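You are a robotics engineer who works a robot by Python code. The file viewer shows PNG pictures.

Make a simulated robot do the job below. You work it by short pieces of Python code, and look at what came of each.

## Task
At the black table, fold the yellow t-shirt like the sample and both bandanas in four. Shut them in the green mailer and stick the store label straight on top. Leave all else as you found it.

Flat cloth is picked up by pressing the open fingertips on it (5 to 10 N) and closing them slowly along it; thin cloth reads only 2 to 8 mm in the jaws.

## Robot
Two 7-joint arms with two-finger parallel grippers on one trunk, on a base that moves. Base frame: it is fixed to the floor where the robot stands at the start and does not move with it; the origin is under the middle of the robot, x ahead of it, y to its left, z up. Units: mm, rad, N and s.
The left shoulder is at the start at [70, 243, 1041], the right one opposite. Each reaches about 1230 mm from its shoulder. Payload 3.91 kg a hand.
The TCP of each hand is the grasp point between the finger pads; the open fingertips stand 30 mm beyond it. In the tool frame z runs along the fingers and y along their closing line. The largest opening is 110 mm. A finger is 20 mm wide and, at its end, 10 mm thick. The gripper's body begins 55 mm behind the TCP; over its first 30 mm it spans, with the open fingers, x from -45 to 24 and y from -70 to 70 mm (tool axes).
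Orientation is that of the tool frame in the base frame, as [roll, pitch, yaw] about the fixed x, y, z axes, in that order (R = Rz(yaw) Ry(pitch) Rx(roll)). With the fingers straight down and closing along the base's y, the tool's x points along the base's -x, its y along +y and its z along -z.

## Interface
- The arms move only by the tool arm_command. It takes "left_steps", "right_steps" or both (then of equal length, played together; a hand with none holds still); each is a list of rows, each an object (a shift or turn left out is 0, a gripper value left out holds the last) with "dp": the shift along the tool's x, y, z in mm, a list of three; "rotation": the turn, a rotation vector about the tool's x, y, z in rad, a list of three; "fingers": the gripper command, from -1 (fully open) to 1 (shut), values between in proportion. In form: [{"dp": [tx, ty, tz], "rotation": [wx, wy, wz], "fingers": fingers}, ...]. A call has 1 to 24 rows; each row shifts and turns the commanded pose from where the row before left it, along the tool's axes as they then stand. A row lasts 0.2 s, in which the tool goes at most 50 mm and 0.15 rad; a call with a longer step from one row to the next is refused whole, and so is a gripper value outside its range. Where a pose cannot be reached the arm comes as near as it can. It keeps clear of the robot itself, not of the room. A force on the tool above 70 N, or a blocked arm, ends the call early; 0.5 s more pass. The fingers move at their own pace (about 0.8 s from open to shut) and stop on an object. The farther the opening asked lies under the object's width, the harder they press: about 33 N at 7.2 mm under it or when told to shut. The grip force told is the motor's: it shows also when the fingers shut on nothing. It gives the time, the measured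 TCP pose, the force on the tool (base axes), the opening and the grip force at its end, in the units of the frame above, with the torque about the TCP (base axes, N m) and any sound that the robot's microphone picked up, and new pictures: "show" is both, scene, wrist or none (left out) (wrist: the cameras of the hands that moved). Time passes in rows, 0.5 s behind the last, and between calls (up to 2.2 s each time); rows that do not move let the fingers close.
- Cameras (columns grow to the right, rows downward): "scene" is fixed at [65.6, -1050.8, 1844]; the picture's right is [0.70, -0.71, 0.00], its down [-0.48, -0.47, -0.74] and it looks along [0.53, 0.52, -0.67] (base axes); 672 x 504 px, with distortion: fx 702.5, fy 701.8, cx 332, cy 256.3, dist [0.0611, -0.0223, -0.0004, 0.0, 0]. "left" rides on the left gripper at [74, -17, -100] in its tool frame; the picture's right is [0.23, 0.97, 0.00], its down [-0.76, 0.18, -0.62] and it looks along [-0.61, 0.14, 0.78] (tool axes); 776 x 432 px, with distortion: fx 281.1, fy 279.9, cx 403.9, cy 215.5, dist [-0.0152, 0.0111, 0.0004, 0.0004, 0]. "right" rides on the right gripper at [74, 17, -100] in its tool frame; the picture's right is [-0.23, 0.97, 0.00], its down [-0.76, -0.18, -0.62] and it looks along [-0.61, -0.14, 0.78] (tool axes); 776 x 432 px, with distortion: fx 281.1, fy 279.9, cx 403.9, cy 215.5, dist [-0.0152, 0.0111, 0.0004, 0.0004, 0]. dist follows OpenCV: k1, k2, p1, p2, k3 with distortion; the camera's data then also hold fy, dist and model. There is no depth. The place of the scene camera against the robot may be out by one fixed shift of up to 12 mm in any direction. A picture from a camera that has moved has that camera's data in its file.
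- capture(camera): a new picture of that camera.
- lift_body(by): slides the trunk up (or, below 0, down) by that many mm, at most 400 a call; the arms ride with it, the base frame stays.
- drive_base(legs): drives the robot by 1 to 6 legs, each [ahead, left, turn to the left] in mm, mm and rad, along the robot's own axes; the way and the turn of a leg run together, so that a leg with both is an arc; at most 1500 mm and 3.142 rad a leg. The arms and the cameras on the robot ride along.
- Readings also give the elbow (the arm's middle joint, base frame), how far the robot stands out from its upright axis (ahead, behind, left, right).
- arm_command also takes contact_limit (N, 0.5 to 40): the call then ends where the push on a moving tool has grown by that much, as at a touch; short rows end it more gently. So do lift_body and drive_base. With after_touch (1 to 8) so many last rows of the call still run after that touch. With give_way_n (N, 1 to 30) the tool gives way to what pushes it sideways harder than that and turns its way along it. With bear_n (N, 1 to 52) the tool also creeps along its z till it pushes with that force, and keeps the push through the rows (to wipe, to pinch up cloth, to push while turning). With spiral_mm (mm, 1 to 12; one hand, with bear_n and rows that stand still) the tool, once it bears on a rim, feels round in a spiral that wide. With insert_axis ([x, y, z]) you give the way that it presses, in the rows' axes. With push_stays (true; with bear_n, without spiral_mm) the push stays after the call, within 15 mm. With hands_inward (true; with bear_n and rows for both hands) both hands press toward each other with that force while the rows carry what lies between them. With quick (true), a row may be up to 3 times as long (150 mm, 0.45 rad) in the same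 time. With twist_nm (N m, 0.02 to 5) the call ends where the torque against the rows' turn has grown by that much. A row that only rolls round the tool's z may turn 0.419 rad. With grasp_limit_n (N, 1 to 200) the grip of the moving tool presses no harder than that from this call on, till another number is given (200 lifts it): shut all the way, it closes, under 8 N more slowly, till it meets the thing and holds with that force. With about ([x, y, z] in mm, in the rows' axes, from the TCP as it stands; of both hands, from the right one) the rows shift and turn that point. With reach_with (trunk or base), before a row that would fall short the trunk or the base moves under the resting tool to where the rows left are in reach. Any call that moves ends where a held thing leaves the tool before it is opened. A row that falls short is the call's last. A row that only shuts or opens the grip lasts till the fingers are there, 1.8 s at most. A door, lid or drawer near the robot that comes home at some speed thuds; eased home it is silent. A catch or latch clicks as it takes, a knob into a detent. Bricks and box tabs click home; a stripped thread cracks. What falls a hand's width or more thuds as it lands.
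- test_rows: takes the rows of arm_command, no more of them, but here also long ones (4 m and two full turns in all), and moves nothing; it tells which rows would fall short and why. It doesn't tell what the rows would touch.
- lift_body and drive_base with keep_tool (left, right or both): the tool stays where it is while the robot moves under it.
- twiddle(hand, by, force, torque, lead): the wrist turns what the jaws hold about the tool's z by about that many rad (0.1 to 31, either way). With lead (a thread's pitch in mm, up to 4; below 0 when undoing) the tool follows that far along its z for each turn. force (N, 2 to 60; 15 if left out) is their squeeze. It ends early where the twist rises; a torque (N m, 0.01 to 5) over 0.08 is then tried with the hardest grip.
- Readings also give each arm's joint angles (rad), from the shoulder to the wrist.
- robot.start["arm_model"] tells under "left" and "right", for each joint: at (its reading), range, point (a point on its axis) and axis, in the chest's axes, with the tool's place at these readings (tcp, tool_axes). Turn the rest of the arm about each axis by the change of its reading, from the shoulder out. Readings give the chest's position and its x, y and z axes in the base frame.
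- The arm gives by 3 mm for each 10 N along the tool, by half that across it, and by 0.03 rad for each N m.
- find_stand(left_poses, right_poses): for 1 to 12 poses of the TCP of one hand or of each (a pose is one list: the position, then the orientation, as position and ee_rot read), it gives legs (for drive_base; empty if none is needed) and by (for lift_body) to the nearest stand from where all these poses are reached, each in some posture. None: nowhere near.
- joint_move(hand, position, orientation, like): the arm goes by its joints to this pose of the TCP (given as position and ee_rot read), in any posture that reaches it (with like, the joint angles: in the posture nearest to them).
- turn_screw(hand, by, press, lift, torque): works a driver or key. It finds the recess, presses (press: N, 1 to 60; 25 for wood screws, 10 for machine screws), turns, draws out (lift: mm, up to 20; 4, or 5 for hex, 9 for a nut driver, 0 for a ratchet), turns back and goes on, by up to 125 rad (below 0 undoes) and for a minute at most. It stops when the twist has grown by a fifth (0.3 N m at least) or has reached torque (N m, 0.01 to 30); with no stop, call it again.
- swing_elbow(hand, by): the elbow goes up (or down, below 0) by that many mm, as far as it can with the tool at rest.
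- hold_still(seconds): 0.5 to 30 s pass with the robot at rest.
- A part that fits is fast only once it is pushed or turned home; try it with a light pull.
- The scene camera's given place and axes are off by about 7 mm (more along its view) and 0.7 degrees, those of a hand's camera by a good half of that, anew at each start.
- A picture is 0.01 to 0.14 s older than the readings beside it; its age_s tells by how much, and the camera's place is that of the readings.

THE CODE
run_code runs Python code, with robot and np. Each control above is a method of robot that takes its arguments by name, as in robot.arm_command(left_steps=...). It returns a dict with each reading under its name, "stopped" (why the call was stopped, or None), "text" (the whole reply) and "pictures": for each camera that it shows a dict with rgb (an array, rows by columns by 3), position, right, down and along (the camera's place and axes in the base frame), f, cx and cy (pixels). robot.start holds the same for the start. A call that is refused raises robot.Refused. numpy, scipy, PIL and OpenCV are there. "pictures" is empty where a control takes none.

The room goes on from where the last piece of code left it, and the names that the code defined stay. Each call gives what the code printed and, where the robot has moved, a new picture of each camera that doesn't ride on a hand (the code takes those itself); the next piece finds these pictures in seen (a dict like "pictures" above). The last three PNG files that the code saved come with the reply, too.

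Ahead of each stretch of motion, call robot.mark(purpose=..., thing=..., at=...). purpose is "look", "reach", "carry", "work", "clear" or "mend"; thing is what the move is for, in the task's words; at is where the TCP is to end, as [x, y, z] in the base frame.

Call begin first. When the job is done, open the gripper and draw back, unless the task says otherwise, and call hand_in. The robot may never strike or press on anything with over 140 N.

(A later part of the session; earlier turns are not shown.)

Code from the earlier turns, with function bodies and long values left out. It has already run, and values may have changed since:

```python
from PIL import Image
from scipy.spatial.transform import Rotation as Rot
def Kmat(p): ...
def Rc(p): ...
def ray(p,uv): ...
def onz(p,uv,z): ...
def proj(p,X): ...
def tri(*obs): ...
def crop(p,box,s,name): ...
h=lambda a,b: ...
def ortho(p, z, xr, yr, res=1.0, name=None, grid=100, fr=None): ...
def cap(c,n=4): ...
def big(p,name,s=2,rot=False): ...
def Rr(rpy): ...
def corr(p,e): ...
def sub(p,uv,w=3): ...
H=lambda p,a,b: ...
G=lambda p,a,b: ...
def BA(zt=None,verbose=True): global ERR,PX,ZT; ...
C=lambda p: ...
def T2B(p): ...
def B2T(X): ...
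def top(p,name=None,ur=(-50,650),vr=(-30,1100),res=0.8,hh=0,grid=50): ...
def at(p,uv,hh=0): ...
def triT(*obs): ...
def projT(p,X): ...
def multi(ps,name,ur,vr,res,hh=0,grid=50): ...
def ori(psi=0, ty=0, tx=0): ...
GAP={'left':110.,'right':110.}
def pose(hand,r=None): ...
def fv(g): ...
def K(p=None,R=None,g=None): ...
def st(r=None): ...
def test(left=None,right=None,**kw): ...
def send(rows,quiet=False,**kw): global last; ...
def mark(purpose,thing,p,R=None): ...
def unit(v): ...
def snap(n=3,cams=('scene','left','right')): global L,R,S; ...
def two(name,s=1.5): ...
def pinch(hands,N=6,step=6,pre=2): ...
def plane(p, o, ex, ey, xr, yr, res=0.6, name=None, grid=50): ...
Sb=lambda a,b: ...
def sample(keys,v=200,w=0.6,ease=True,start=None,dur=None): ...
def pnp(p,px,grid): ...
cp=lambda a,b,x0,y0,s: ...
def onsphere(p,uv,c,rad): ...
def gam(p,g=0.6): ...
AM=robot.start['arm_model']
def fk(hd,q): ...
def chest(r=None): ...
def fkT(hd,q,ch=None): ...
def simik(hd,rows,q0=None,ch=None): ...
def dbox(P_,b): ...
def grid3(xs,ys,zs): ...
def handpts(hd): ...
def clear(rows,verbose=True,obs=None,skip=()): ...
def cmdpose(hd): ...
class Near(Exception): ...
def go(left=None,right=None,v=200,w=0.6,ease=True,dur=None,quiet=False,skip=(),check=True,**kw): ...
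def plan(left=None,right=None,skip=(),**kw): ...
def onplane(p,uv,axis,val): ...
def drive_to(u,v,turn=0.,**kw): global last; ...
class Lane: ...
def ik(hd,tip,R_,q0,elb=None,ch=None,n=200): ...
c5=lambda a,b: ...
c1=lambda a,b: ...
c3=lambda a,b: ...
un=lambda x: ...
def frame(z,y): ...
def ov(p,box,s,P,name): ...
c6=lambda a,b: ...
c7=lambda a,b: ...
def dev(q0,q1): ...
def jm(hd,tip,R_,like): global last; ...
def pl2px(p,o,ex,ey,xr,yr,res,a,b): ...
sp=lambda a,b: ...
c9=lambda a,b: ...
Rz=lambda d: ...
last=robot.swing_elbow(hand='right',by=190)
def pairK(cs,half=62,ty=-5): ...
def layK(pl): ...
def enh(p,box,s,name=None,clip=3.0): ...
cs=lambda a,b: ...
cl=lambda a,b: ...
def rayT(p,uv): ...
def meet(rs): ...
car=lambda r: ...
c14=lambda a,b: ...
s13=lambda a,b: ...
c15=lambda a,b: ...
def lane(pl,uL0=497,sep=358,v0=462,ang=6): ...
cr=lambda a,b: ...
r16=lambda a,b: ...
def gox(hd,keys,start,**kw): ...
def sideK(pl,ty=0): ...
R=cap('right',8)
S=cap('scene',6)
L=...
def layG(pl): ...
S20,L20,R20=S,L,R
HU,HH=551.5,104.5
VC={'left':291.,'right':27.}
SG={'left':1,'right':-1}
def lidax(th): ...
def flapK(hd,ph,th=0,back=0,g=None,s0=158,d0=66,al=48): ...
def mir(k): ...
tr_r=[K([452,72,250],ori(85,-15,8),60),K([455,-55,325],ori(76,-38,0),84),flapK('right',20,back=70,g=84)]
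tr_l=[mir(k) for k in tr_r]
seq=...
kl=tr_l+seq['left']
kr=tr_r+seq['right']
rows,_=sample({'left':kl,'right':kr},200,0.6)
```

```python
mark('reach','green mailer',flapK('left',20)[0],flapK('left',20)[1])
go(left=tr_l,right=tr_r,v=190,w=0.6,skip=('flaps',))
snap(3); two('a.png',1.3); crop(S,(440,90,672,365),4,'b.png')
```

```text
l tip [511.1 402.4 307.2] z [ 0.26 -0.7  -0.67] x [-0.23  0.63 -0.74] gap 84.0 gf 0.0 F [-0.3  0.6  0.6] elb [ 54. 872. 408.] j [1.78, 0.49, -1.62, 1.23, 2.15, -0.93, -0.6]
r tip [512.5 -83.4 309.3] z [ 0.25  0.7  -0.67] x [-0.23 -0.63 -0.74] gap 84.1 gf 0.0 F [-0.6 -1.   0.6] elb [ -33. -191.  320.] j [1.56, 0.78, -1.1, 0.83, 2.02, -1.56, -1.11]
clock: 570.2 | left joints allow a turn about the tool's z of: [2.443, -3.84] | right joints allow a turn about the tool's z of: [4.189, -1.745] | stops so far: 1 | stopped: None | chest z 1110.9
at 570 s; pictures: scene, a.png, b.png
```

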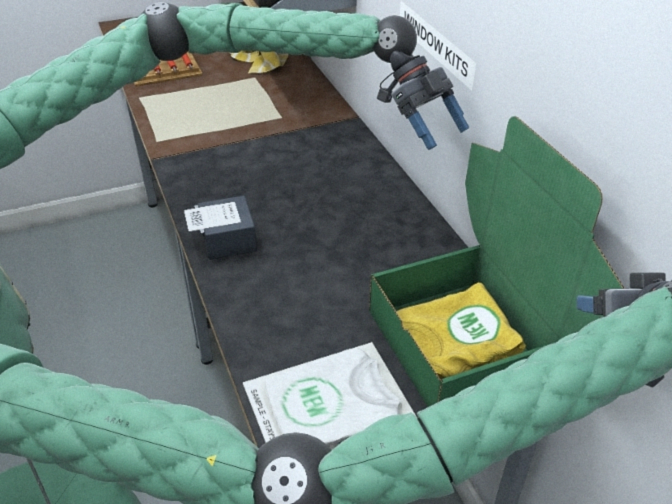

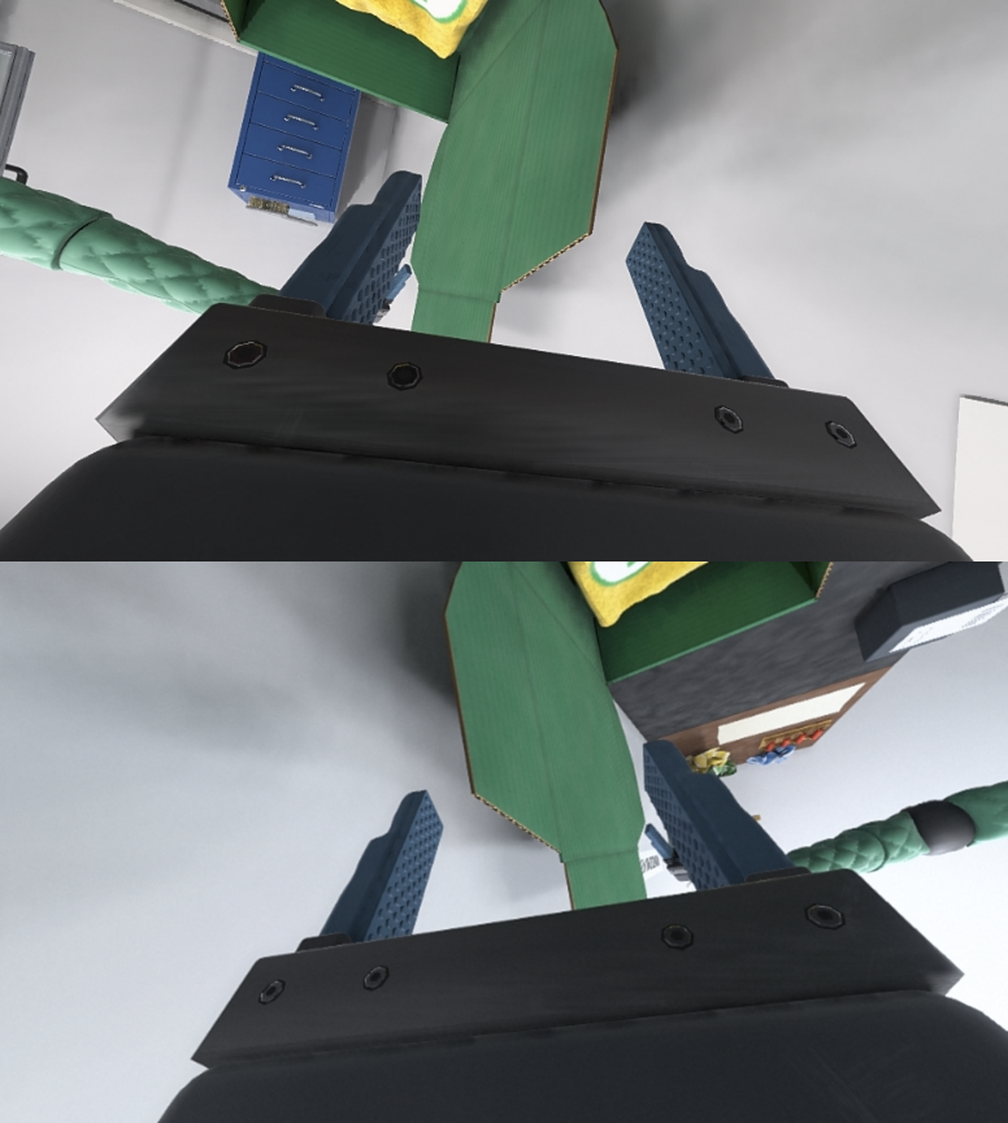

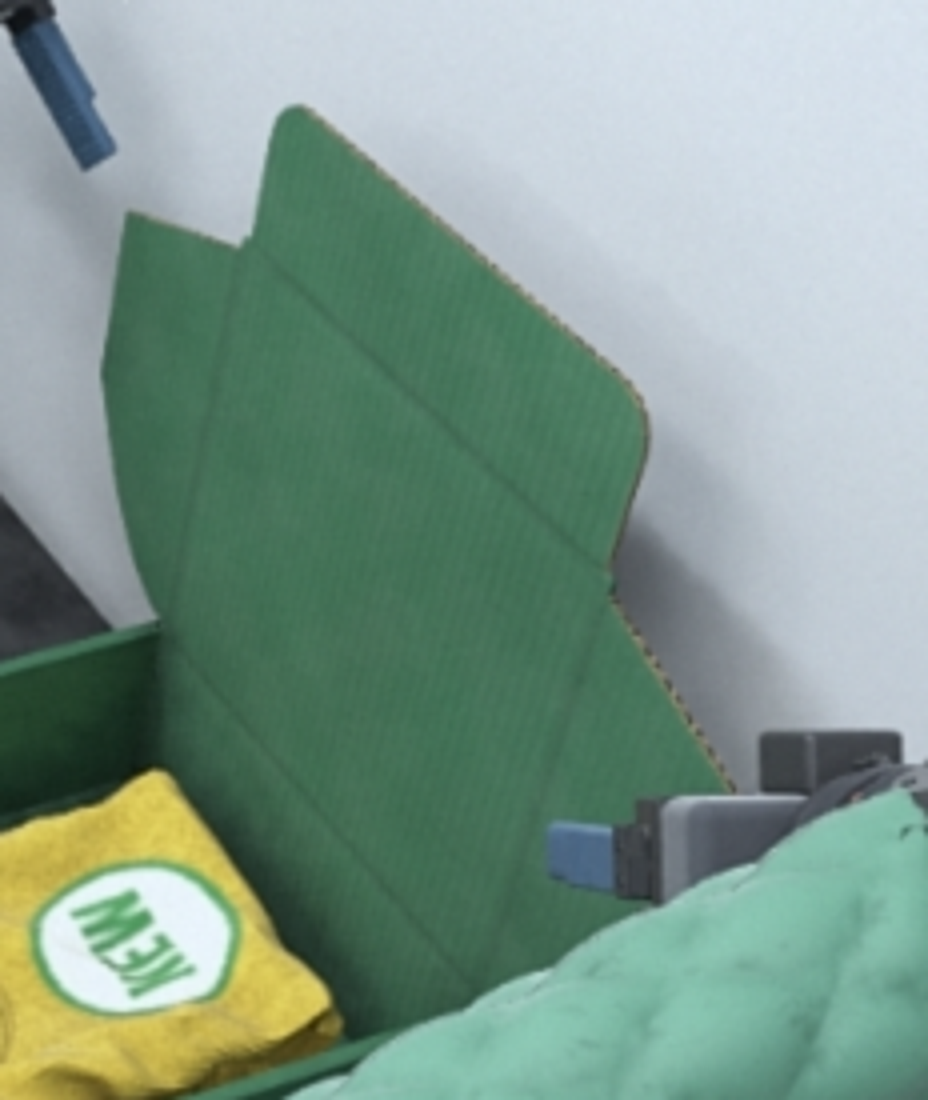

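```python
S21,L21,R21=S,L,R
print('L top outer',triT((L,(455.4,178.5)),(S,(472,143)),(R,(495.4,203))))
print('L low outer',triT((L,(474.6,36)),(S,(465.5,183))))
print('L crease top',triT((L,(385.4,222.3)),(S,(500.8,152))))
print('R top outer',triT((R,(363.8,177.7)),(L,(317,197.7)),(S20,(626.5,292.5))))
print('R low outer',triT((R,(342,43)),(S20,(611.5,335))))
print('R crease top',triT((R,(430.8,222.3)),(S,(592.8,238.8))))
a=plane(L,[551.5,0,0],[0,-1,0],[0,0,1],(-410,-190),(80,400),0.4,grid=25)
b=plane(R,[551.5,0,0],[0,-1,0],[0,0,1],(-130,90),(80,400),0.4,grid=25)
Image.fromarray(np.hstack([a,b])).save('a.png')
```

```text
L top outer (array([553.5, 383.9, 301.5]), [2.6, 2.0, 4.3])
L low outer (array([552. , 384.8, 202. ]), [1.8, 1.8])
L crease top (array([552.6, 290.7, 333.4]), [1.8, 1.8])
R top outer (array([552.7, -66. , 298.6]), [2.0, 5.3, 3.4])
R low outer (array([553.3, -68.8, 208.3]), [1.8, 1.8])
R crease top (array([553.4,  26.7, 334.3]), [1.1, 1.1])
at 570 s; pictures: a.png
```

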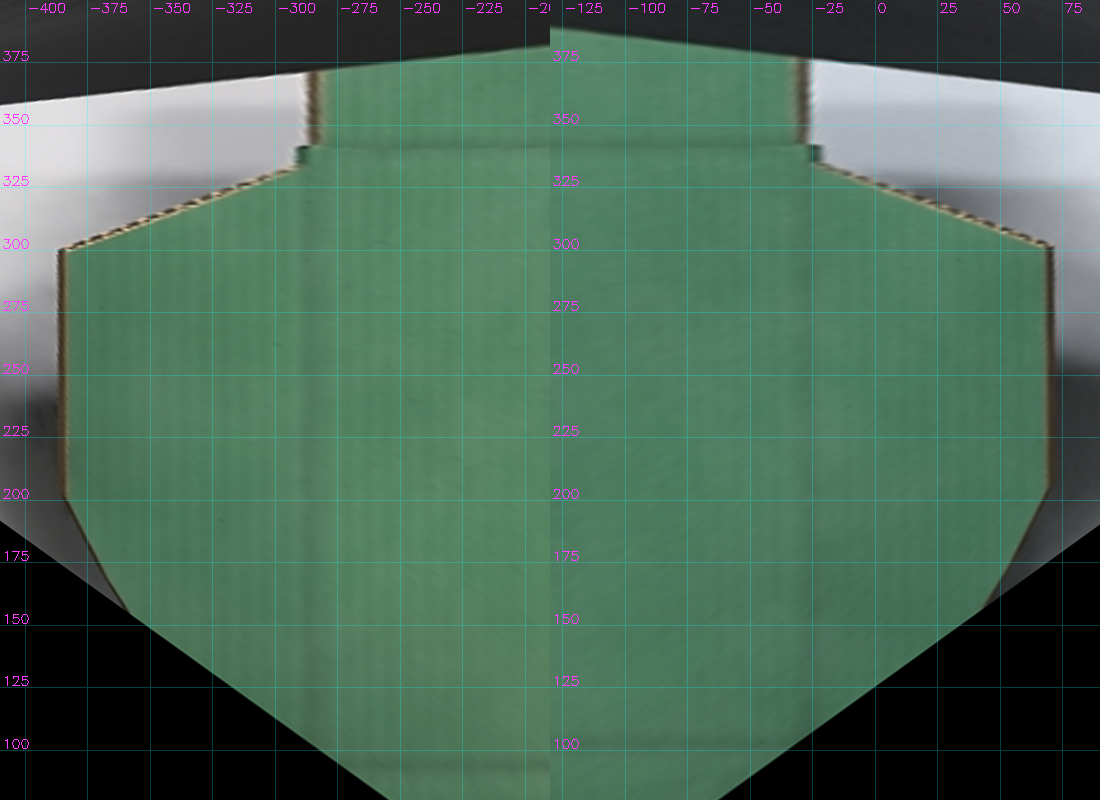

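```python
HU,HH=552.5,103.; VC={'left':289.7,'right':27.5}
go(left=[flapK('left',20,g=84)],right=[flapK('right',20,g=84)],v=90,skip=('flaps',),quiet=True)
send({hd:[{'fingers':fv(g)} for g in (66,48,32,18,8)]+[{'fingers':1.}] for hd in('left','right')},grasp_limit_n=12)
snap(3); two('a.png',1.3); crop(S,(440,90,672,365),4,'b.png')
```

```text
l tip [528.4 350.2 263.1] z [ 0.25 -0.7  -0.67] x [-0.23  0.63 -0.74] gap 5.4 gf 7.8 F [-1.9 -1.1  2.8] elb [ 75. 827. 385.] j [1.73, 0.4, -1.62, 1.16, 2.13, -0.89, -0.61]
r tip [528.7 -33.7 261.6] z [ 0.25  0.7  -0.67] x [-0.22 -0.63 -0.74] gap 8.4 gf 3.1 F [ 0.7 -1.   1.5] elb [ -24. -181.  295.] j [1.5, 0.75, -1.11, 0.89, 2.01, -1.47, -1.1]
clock: 578.3 | left joints allow a turn about the tool's z of: [2.443, -3.84] | right joints allow a turn about the tool's z of: [4.189, -1.92] | stops so far: 1 | stopped in row 5 (right hand): the held thing left the tool; the commanded pose is now the measured one | stopped: stopped in row 5 (right hand): the held thing left the tool; the commanded pose is now the measured one | chest z 1110.8
at 581 s; pictures: scene, a.png, b.png
```

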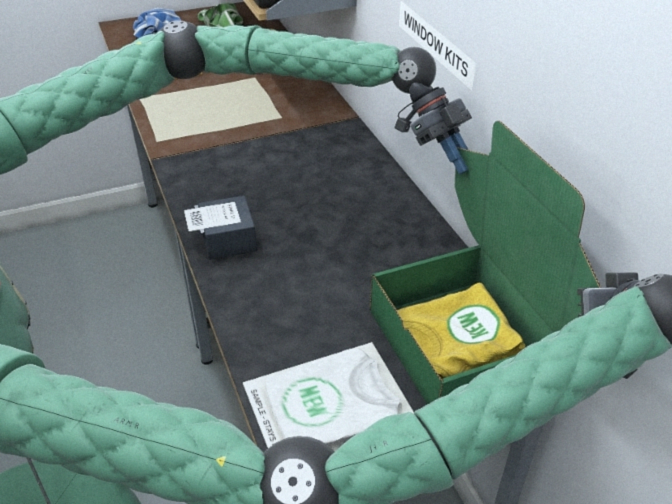

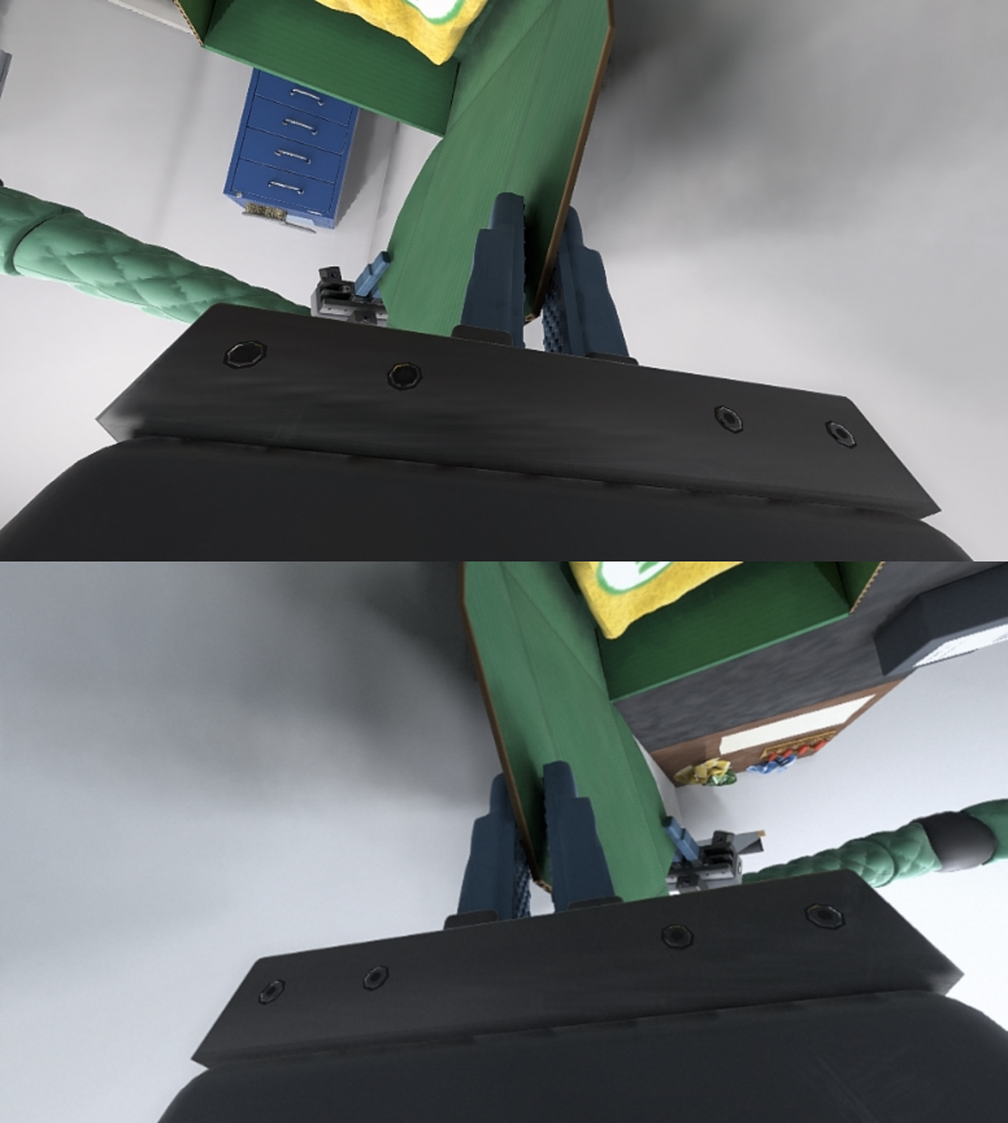

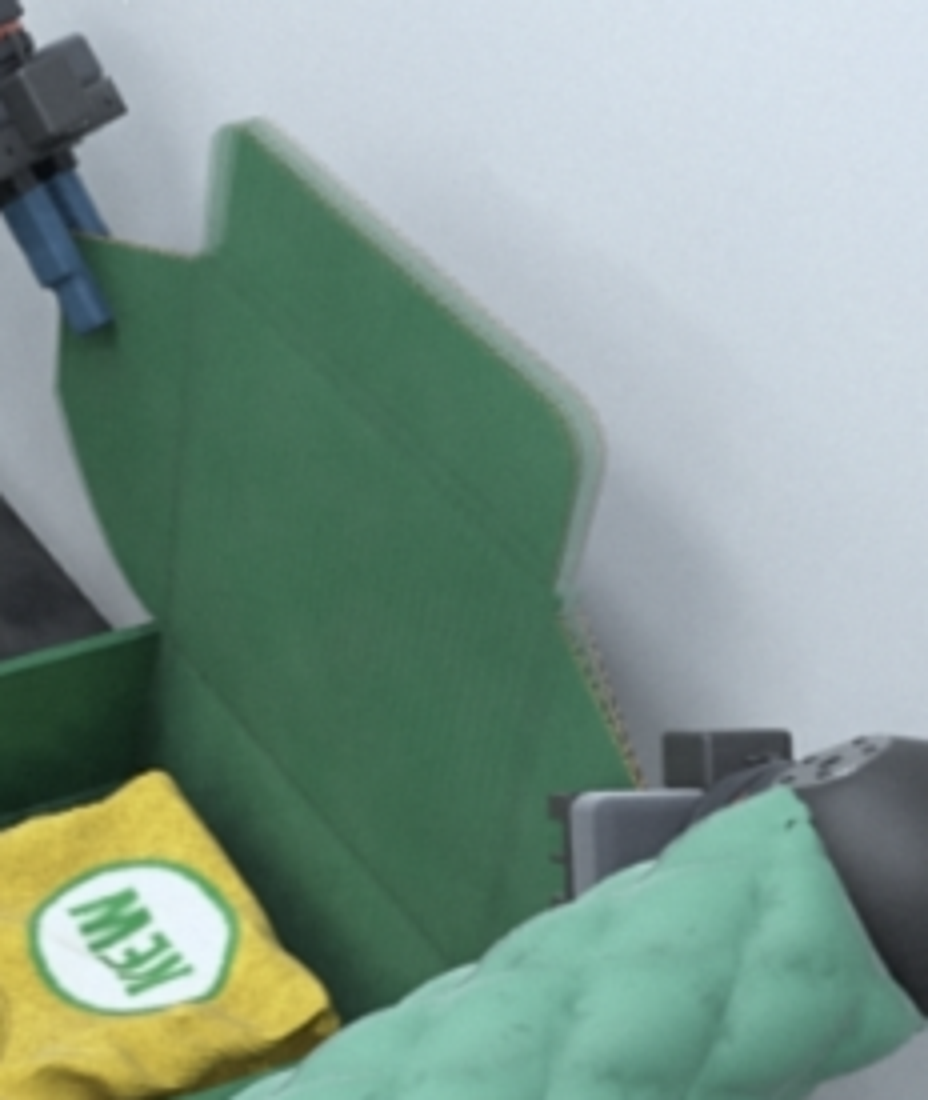

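```python
snap(3); two('a.png',1.3); crop(S,(440,90,672,365),4,'b.png'); print(GAP); print(last['text'])
```

```text
{'left': 0.0, 'right': 0.0}
clock: 578.3
left_position: [1051.5, -407.6, 1087.2]
left_ee_rot: [-3.138, 0.838, 1.518]
left_force: [-2.2, -0.3, 2.8]
left_mean force: [0.43, 0.07, 0.34]
left_ft_torque: [-0.03, 0.09, -0.33]
left_finger_gap: 5.4
left_grasp_force: 7.8
left_joint angles: [1.728, 0.403, -1.625, 1.159, 2.135, -0.892, -0.607]
left_elbow: [817.0, 185.0, 1189.0]
right_position: [886.7, -800.3, 1085.8]
right_ee_rot: [-3.142, 0.836, -2.311]
right_force: [0.3, -1.2, 1.5]
right_mean force: [-0.32, -0.46, 0.95]
right_ft_torque: [-0.06, -0.01, -0.02]
right_finger_gap: 8.4
right_grasp_force: 3.1
right_joint angles: [1.501, 0.754, -1.112, 0.887, 2.012, -1.466, -1.098]
right_elbow: [335.0, -705.0, 1099.0]
left joints allow a turn about the tool's z of: [2.443, -3.84]
right joints allow a turn about the tool's z of: [4.189, -1.92]
trunk travel left (down, up): [-557.0, 383.0]
robot x, y, heading: [124.0, 31.3, -0.412]
stands out: [1080.0, 270.0, 500.0, 680.0]
chest position: [132.6, 20.7, 1110.8]
chest axes: [[0.9174, -0.3977, -0.012], [0.3978, 0.9175, 0.0025], [0.01, -0.007, 0.9999]]
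stops so far: 1
stopped in row 5 (right hand): the held thing left the tool; the commanded pose is now the measured one
at 581 s; pictures: a.png, b.png
```

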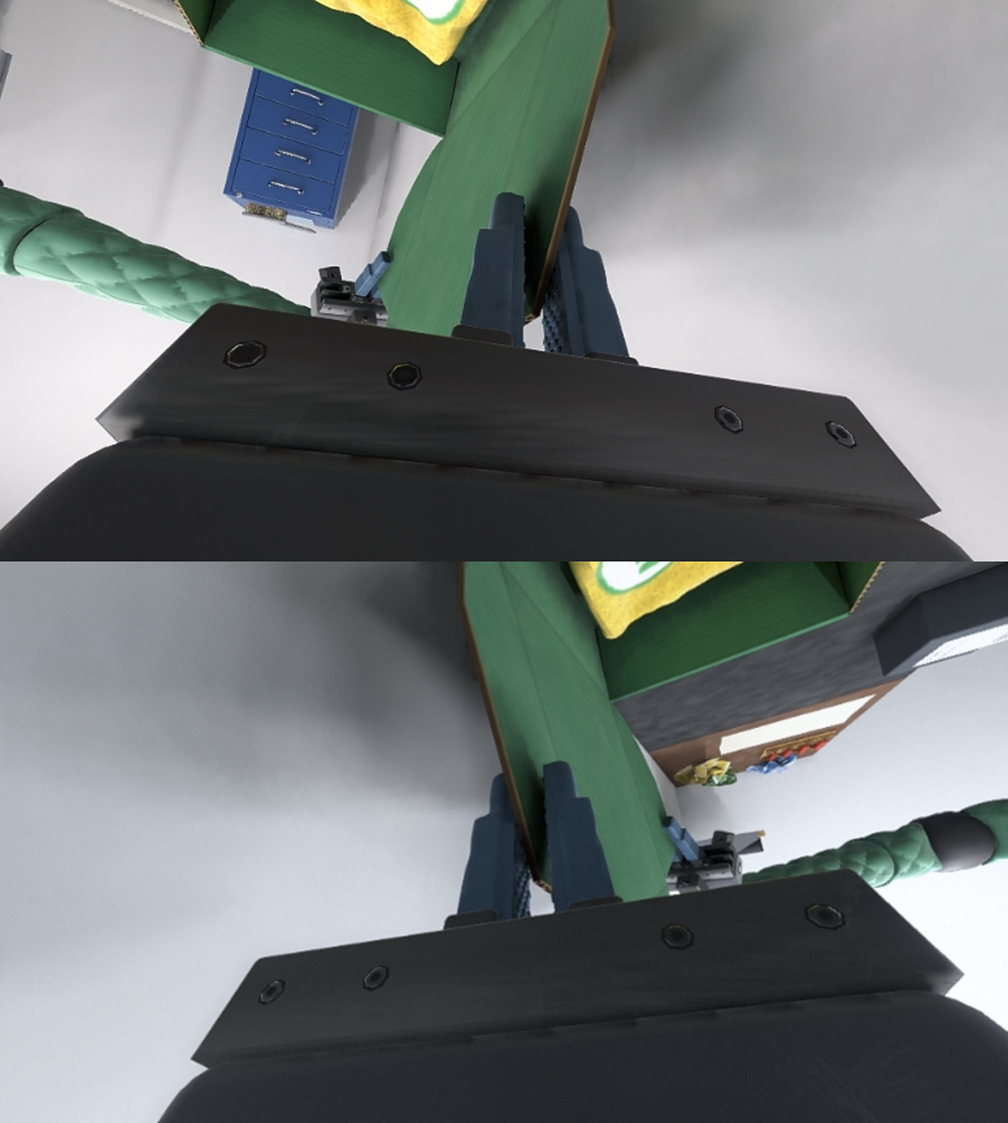

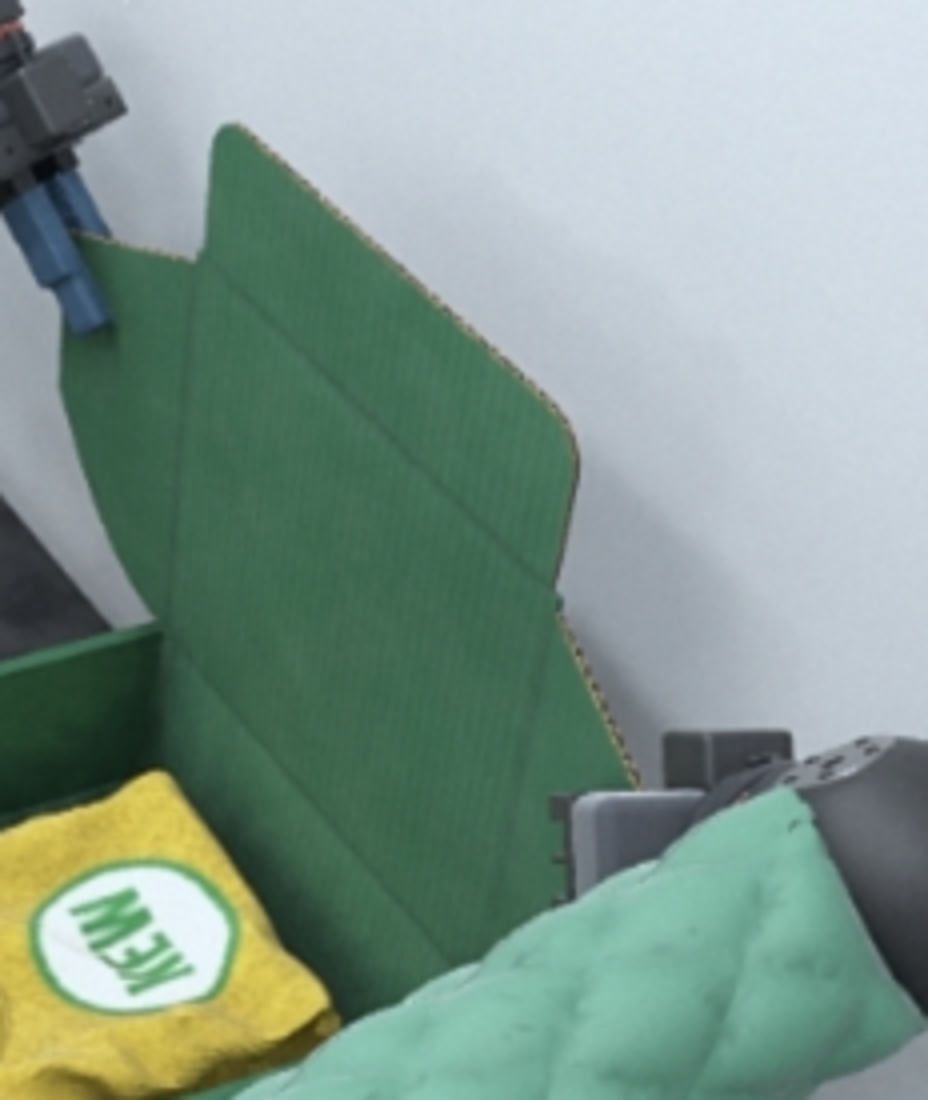

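```python
send({hd:[{'fingers':1.}] for hd in('left','right')},grasp_limit_n=15)
print(last['left_ft_torque'],last['right_ft_torque'])
snap(3); two('a.png',1.3); crop(S,(440,90,672,365),4,'b.png')
```

```text
l tip [527.6 349.4 263.7] z [ 0.25 -0.7  -0.67] x [-0.22  0.64 -0.74] gap 2.7 gf 17.0 F [ 0.4 -3.3  2.4] elb [ 75. 826. 385.] j [1.73, 0.4, -1.62, 1.16, 2.13, -0.9, -0.61]
r tip [528.4 -31.6 262.1] z [ 0.25  0.7  -0.67] x [-0.22 -0.63 -0.74] gap 2.5 gf 16.6 F [1.4 3.1 3.8] elb [ -25. -181.  295.] j [1.5, 0.75, -1.11, 0.89, 2.01, -1.46, -1.1]
clock: 581.8 | left joints allow a turn about the tool's z of: [2.443, -3.84] | right joints allow a turn about the tool's z of: [4.189, -1.92] | stops so far: 1 | stopped: None | chest z 1110.7
[-0.05, -0.22, -0.27] [-0.25, -0.18, 0.19]
at 582 s; pictures: scene, a.png, b.png
```

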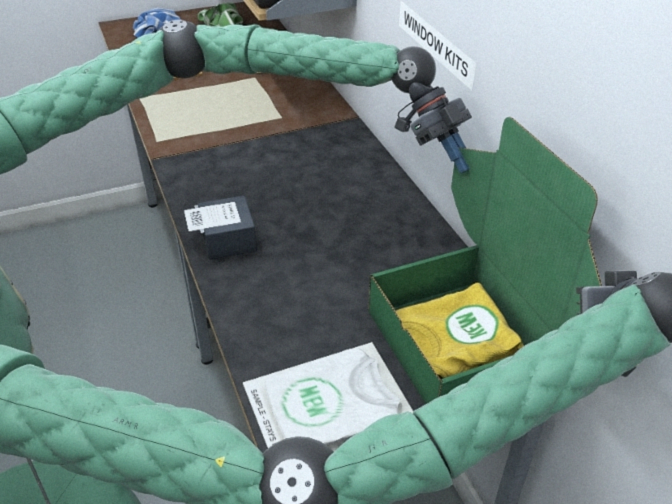

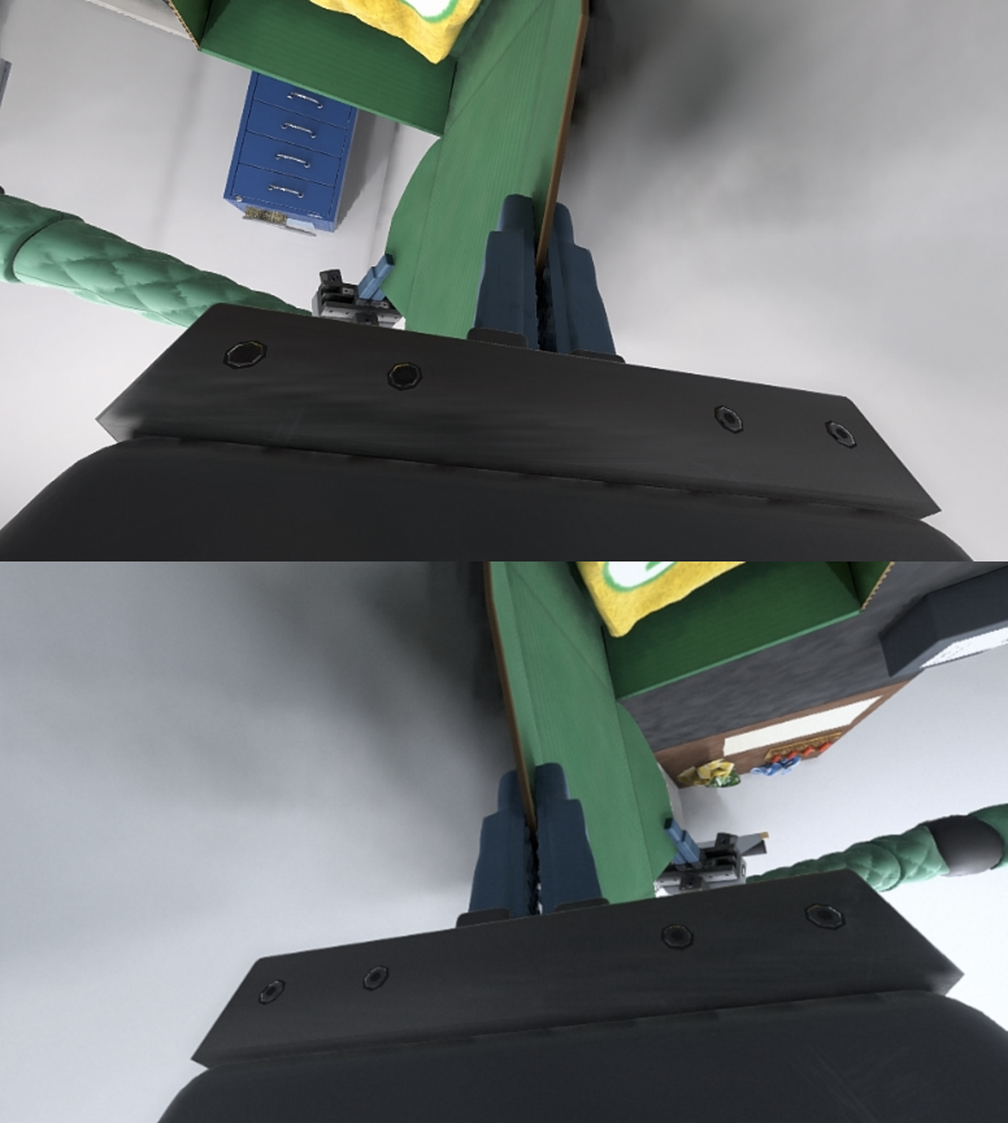

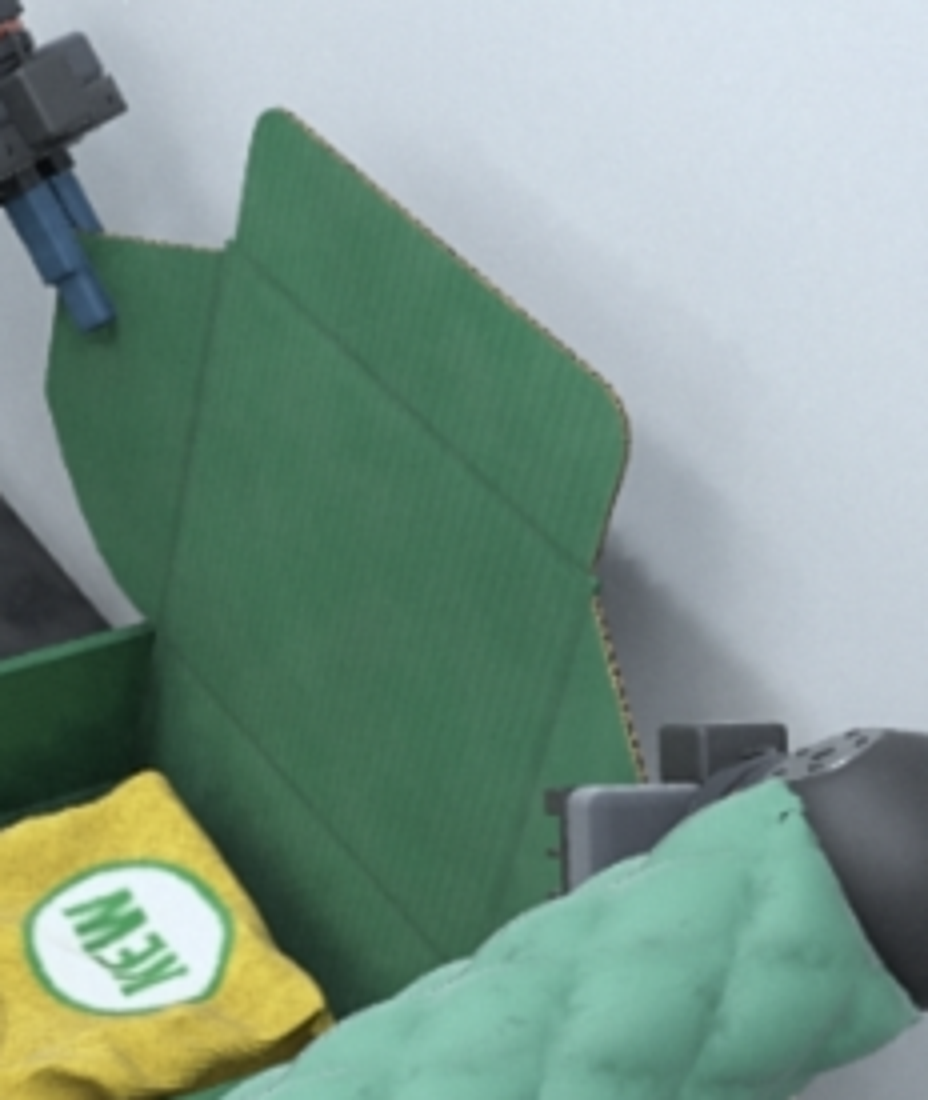

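```python
mark('work','green mailer',flapK('left',100)[0],flapK('left',100)[1])
def fk2(pl,**k): return {hd:[flapK(hd,p_,t,**k) for p_,t in pl] for hd in('left','right')}
GAP['left']=GAP['right']=0
go(**fk2([(p_,0) for p_ in (30,40,50,60)],d0=65),v=80,w=0.4,skip=('flaps',),grasp_limit_n=30)
print(last['left_ft_torque'],last['right_ft_torque'])
snap(1); two('a.png',1.3); crop(S,(400,90,672,365),4,'b.png')
```

```text
l tip [496.7 322.8 263.3] z [ 0.65 -0.38 -0.66] x [-0.57  0.33 -0.75] gap 2.4 gf 32.8 F [ 0.2 -2.2  7.1] elb [ 34. 781. 552.] j [2.09, 0.3, -2.15, 1.48, 1.5, -0.53, 0.84]
r tip [495.5  -6.  261.6] z [ 0.64  0.38 -0.67] x [-0.57 -0.34 -0.75] gap 2.4 gf 32.9 F [-0.5  2.   1.6] elb [-110. -262.  297.] j [1.51, 0.98, -1.26, 1.45, 1.57, -0.98, -0.1]
clock: 584.2 | left joints allow a turn about the tool's z of: [3.84, -2.269] | right joints allow a turn about the tool's z of: [2.967, -2.793] | stops so far: 1 | stopped: None | chest z 1110.5
[0.13, -0.21, -0.4] [0.04, -0.51, 0.5]
at 584 s; pictures: scene, a.png, b.png
```

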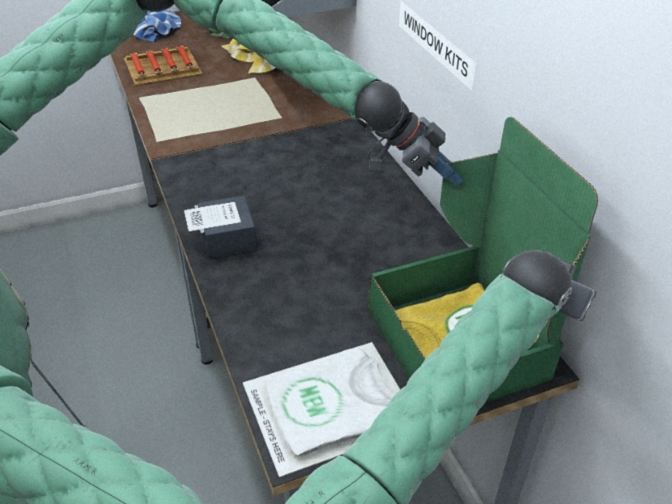

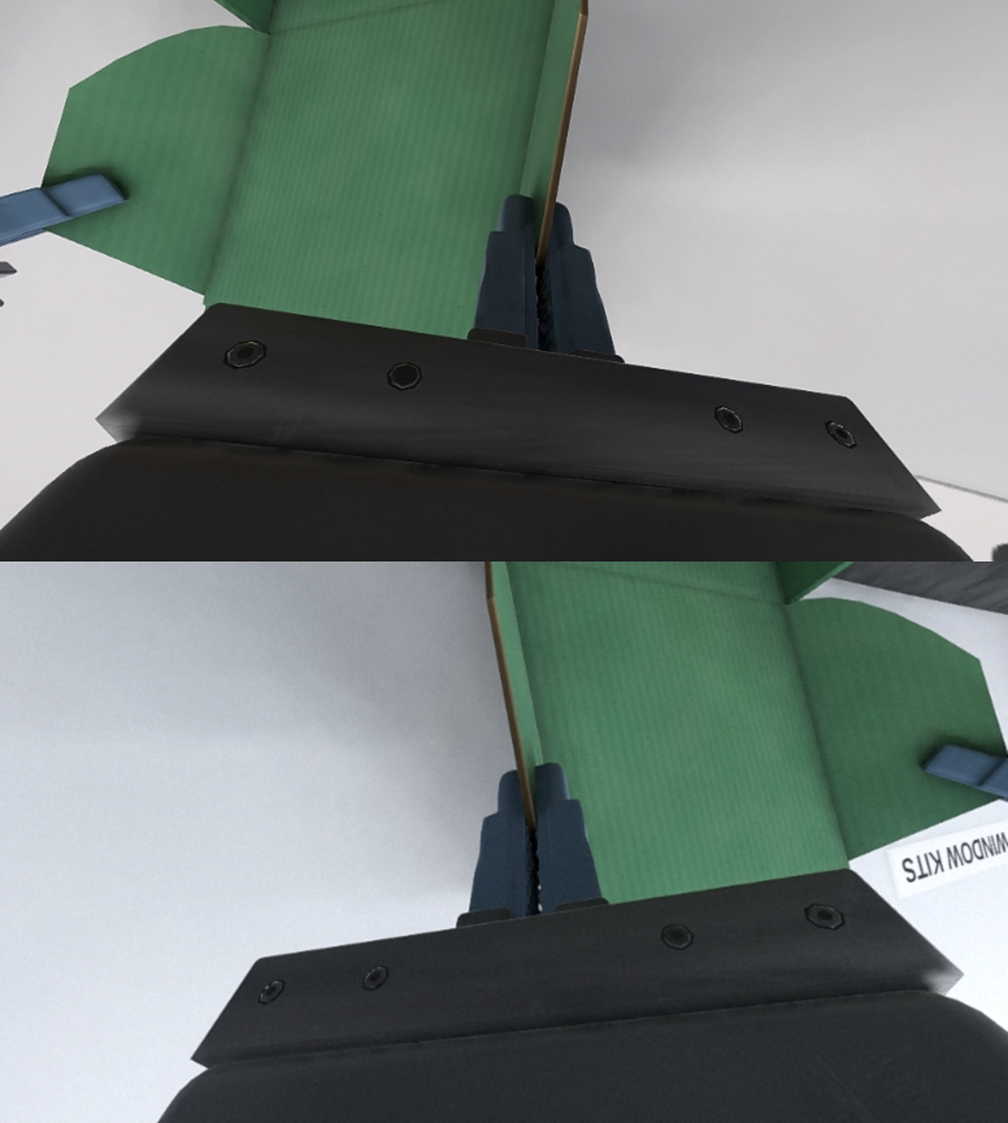

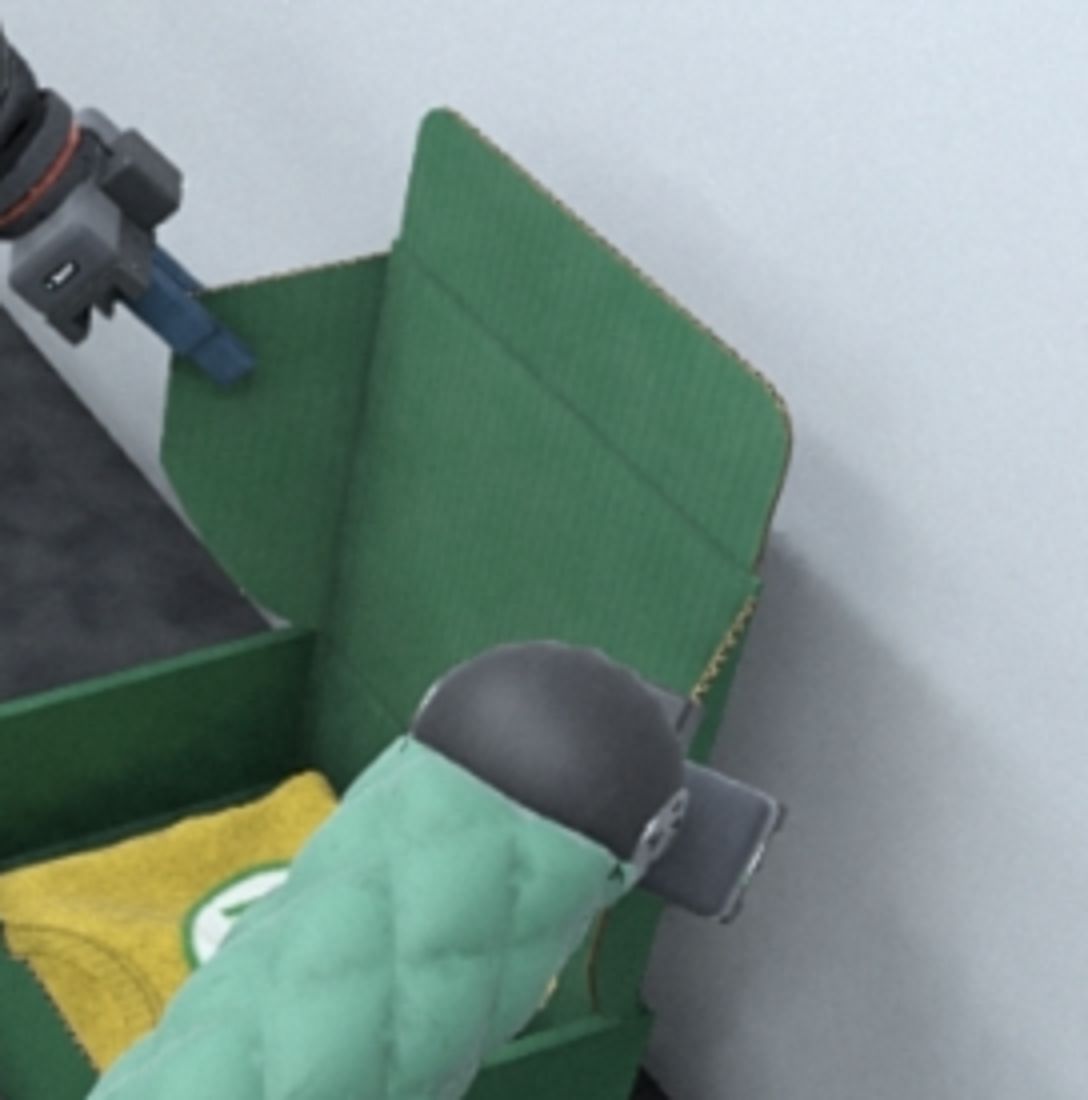

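```python
S0_={'left':160.,'right':159.}
def fk2(pl,**k): return {hd:[flapK(hd,p_,t,s0=S0_[hd],**k) for p_,t in pl] for hd in('left','right')}
go(**fk2([(p_,0) for p_ in (70,80,90,100)],d0=65),v=80,w=0.4,skip=('flaps',))
print(last['left_ft_torque'],last['right_ft_torque'])
snap(1); two('a.png',1.3); crop(S,(400,90,672,365),4,'b.png')
```

```text
l tip [489.2 279.4 263. ] z [ 0.73  0.14 -0.67] x [-0.66 -0.13 -0.74] gap 2.2 gf 33.2 F [0.4 3.3 6.1] elb [ 39. 639. 575.] j [2.12, 0.04, -2.19, 1.35, 1.37, -1.06, 1.62]
r tip [488.9  37.3 261.7] z [ 0.73 -0.14 -0.67] x [-0.66  0.13 -0.74] gap 2.2 gf 32.9 F [-0.6 -1.7  0.2] elb [ -71. -230.  319.] j [1.58, 0.88, -1.38, 1.63, 0.91, -1.25, 0.97]
clock: 586.5 | left joints allow a turn about the tool's z of: [4.538, -1.396] | right joints allow a turn about the tool's z of: [3.316, -4.189] | stops so far: 1 | stopped: None | chest z 1111.3
[-0.2, -0.03, -0.06] [-0.33, -0.56, 0.09]
at 587 s; pictures: scene, a.png, b.png
```

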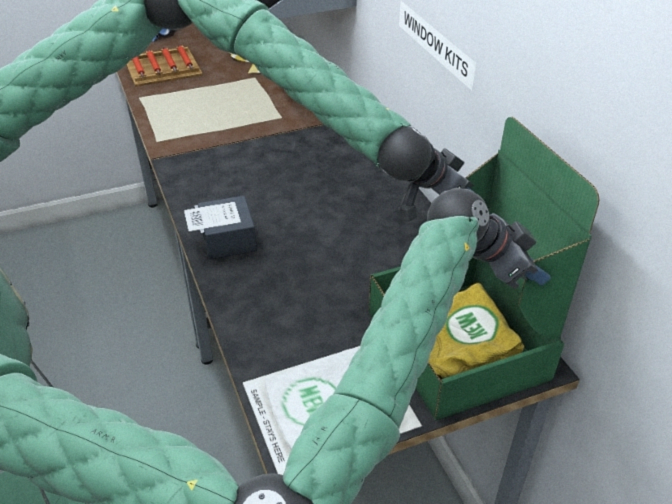

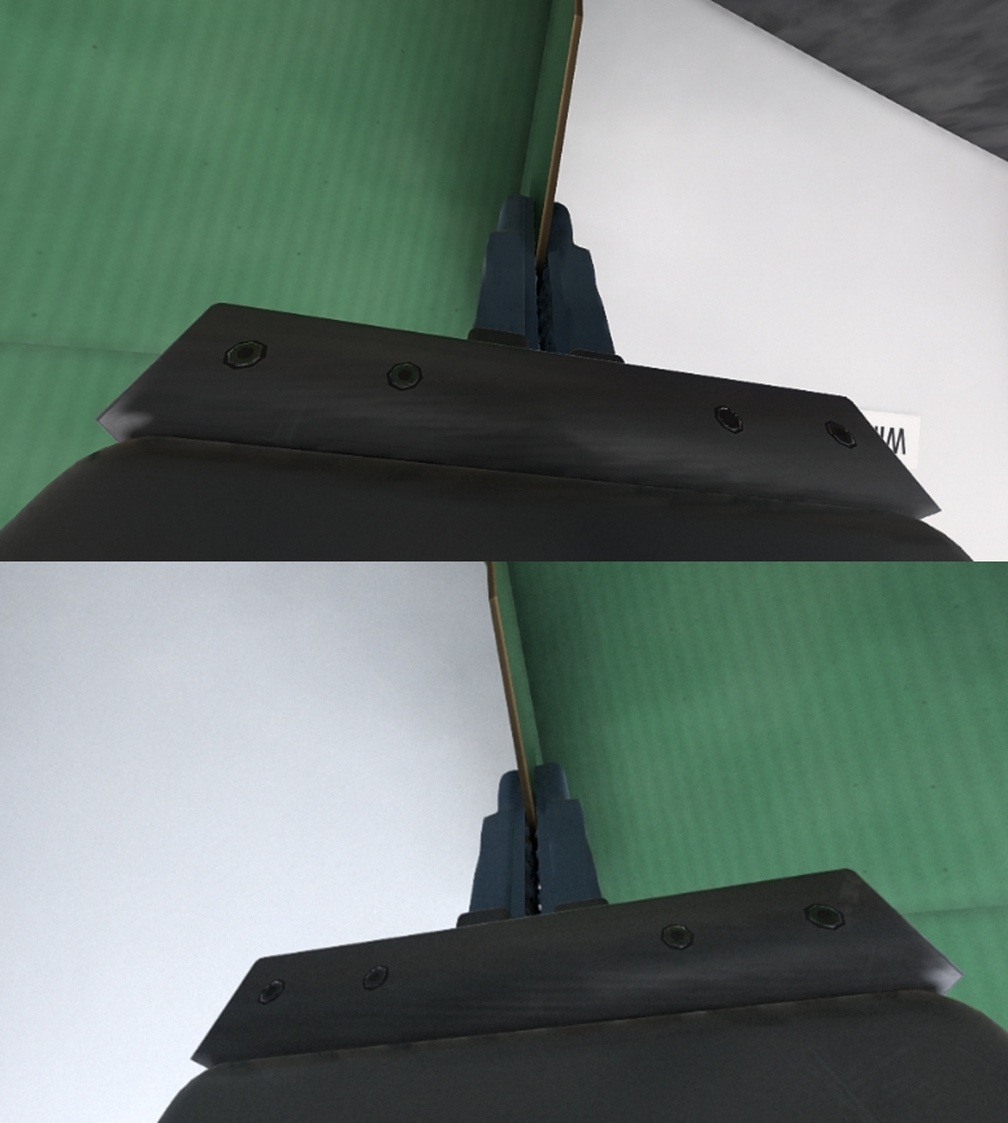

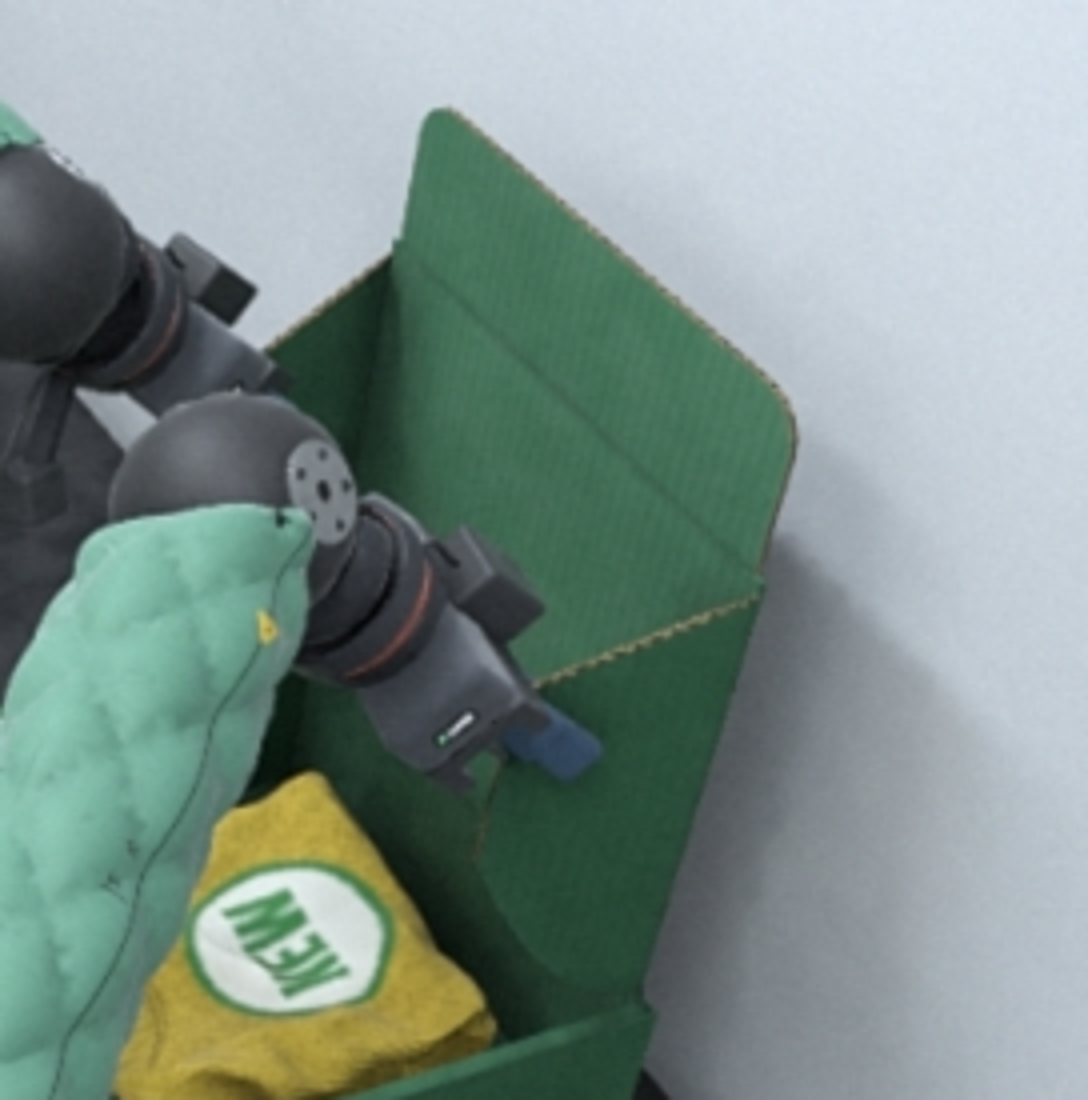

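```python
def rotK(k,th,ax=(548.5,103.)):
    Q=Rot.from_rotvec([0,-np.radians(th),0]).as_matrix(); c=np.array([ax[0],0,ax[1]])
    return K(c+Q@(k[0]-c),Q@k[1],k[2])
ks={hd:[rotK(flapK(hd,p_,s0=S0_[hd],d0=65),t) for p_,t in ((100,10),(100,20),(99,31),(96,42))] for hd in('left','right')}
print(ks['left'][-1][0],ks['right'][-1][0])
if plan(**ks,skip=('flaps','lid')):
    mark('work','green mailer',*ks['left'][-1][:2])
    go(**ks,v=70,w=0.3,skip=('flaps','lid'))
    print(last['left_ft_torque'],last['right_ft_torque'])
    snap(1); two('a.png',1.3); crop(S,(340,130,640,430),3,'b.png')
```

```text
[396.37188526 282.90564989 181.32446697] [397.04101587  34.29435011 180.58132215]
near: {} end q/elbow/min elbow h: {'left': ([2.11, -0.08, -2.46, 1.75, 0.46, -1.44, 2.54], [47.0, 579.0, 557.0], 557), 'right': ([1.2, 1.1, -1.36, 1.99, -0.24, -0.94, 1.69], [-179.0, -301.0, 214.0], 214)}
8 rows: every row is in reach
l tip [395.8 283.9 180.7] z [ 1.    0.08 -0.01] x [ 0.   -0.07 -1.  ] gap 2.2 gf 32.5 F [0.5 5.2 2.8] elb [ 84. 675. 472.] j [1.92, 0.1, -2.2, 1.76, 0.27, -1.54, 2.27]
r tip [396.9  33.7 180.2] z [ 1.   -0.09 -0.01] x [-0.    0.07 -1.  ] gap 2.2 gf 32.8 F [-1.6 -3.6  0.5] elb [-183. -299.  216.] j [1.21, 1.1, -1.36, 2.0, -0.22, -0.96, 1.69]
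clock: 589.7 | left joints allow a turn about the tool's z of: [5.585, -2.269] | right joints allow a turn about the tool's z of: [3.316, -5.236] | stops so far: 1 | stopped: None | chest z 1110.7
[-0.02, 0.23, 0.1] [0.1, -0.18, -0.24]
at 590 s; pictures: scene, a.png, b.png
```

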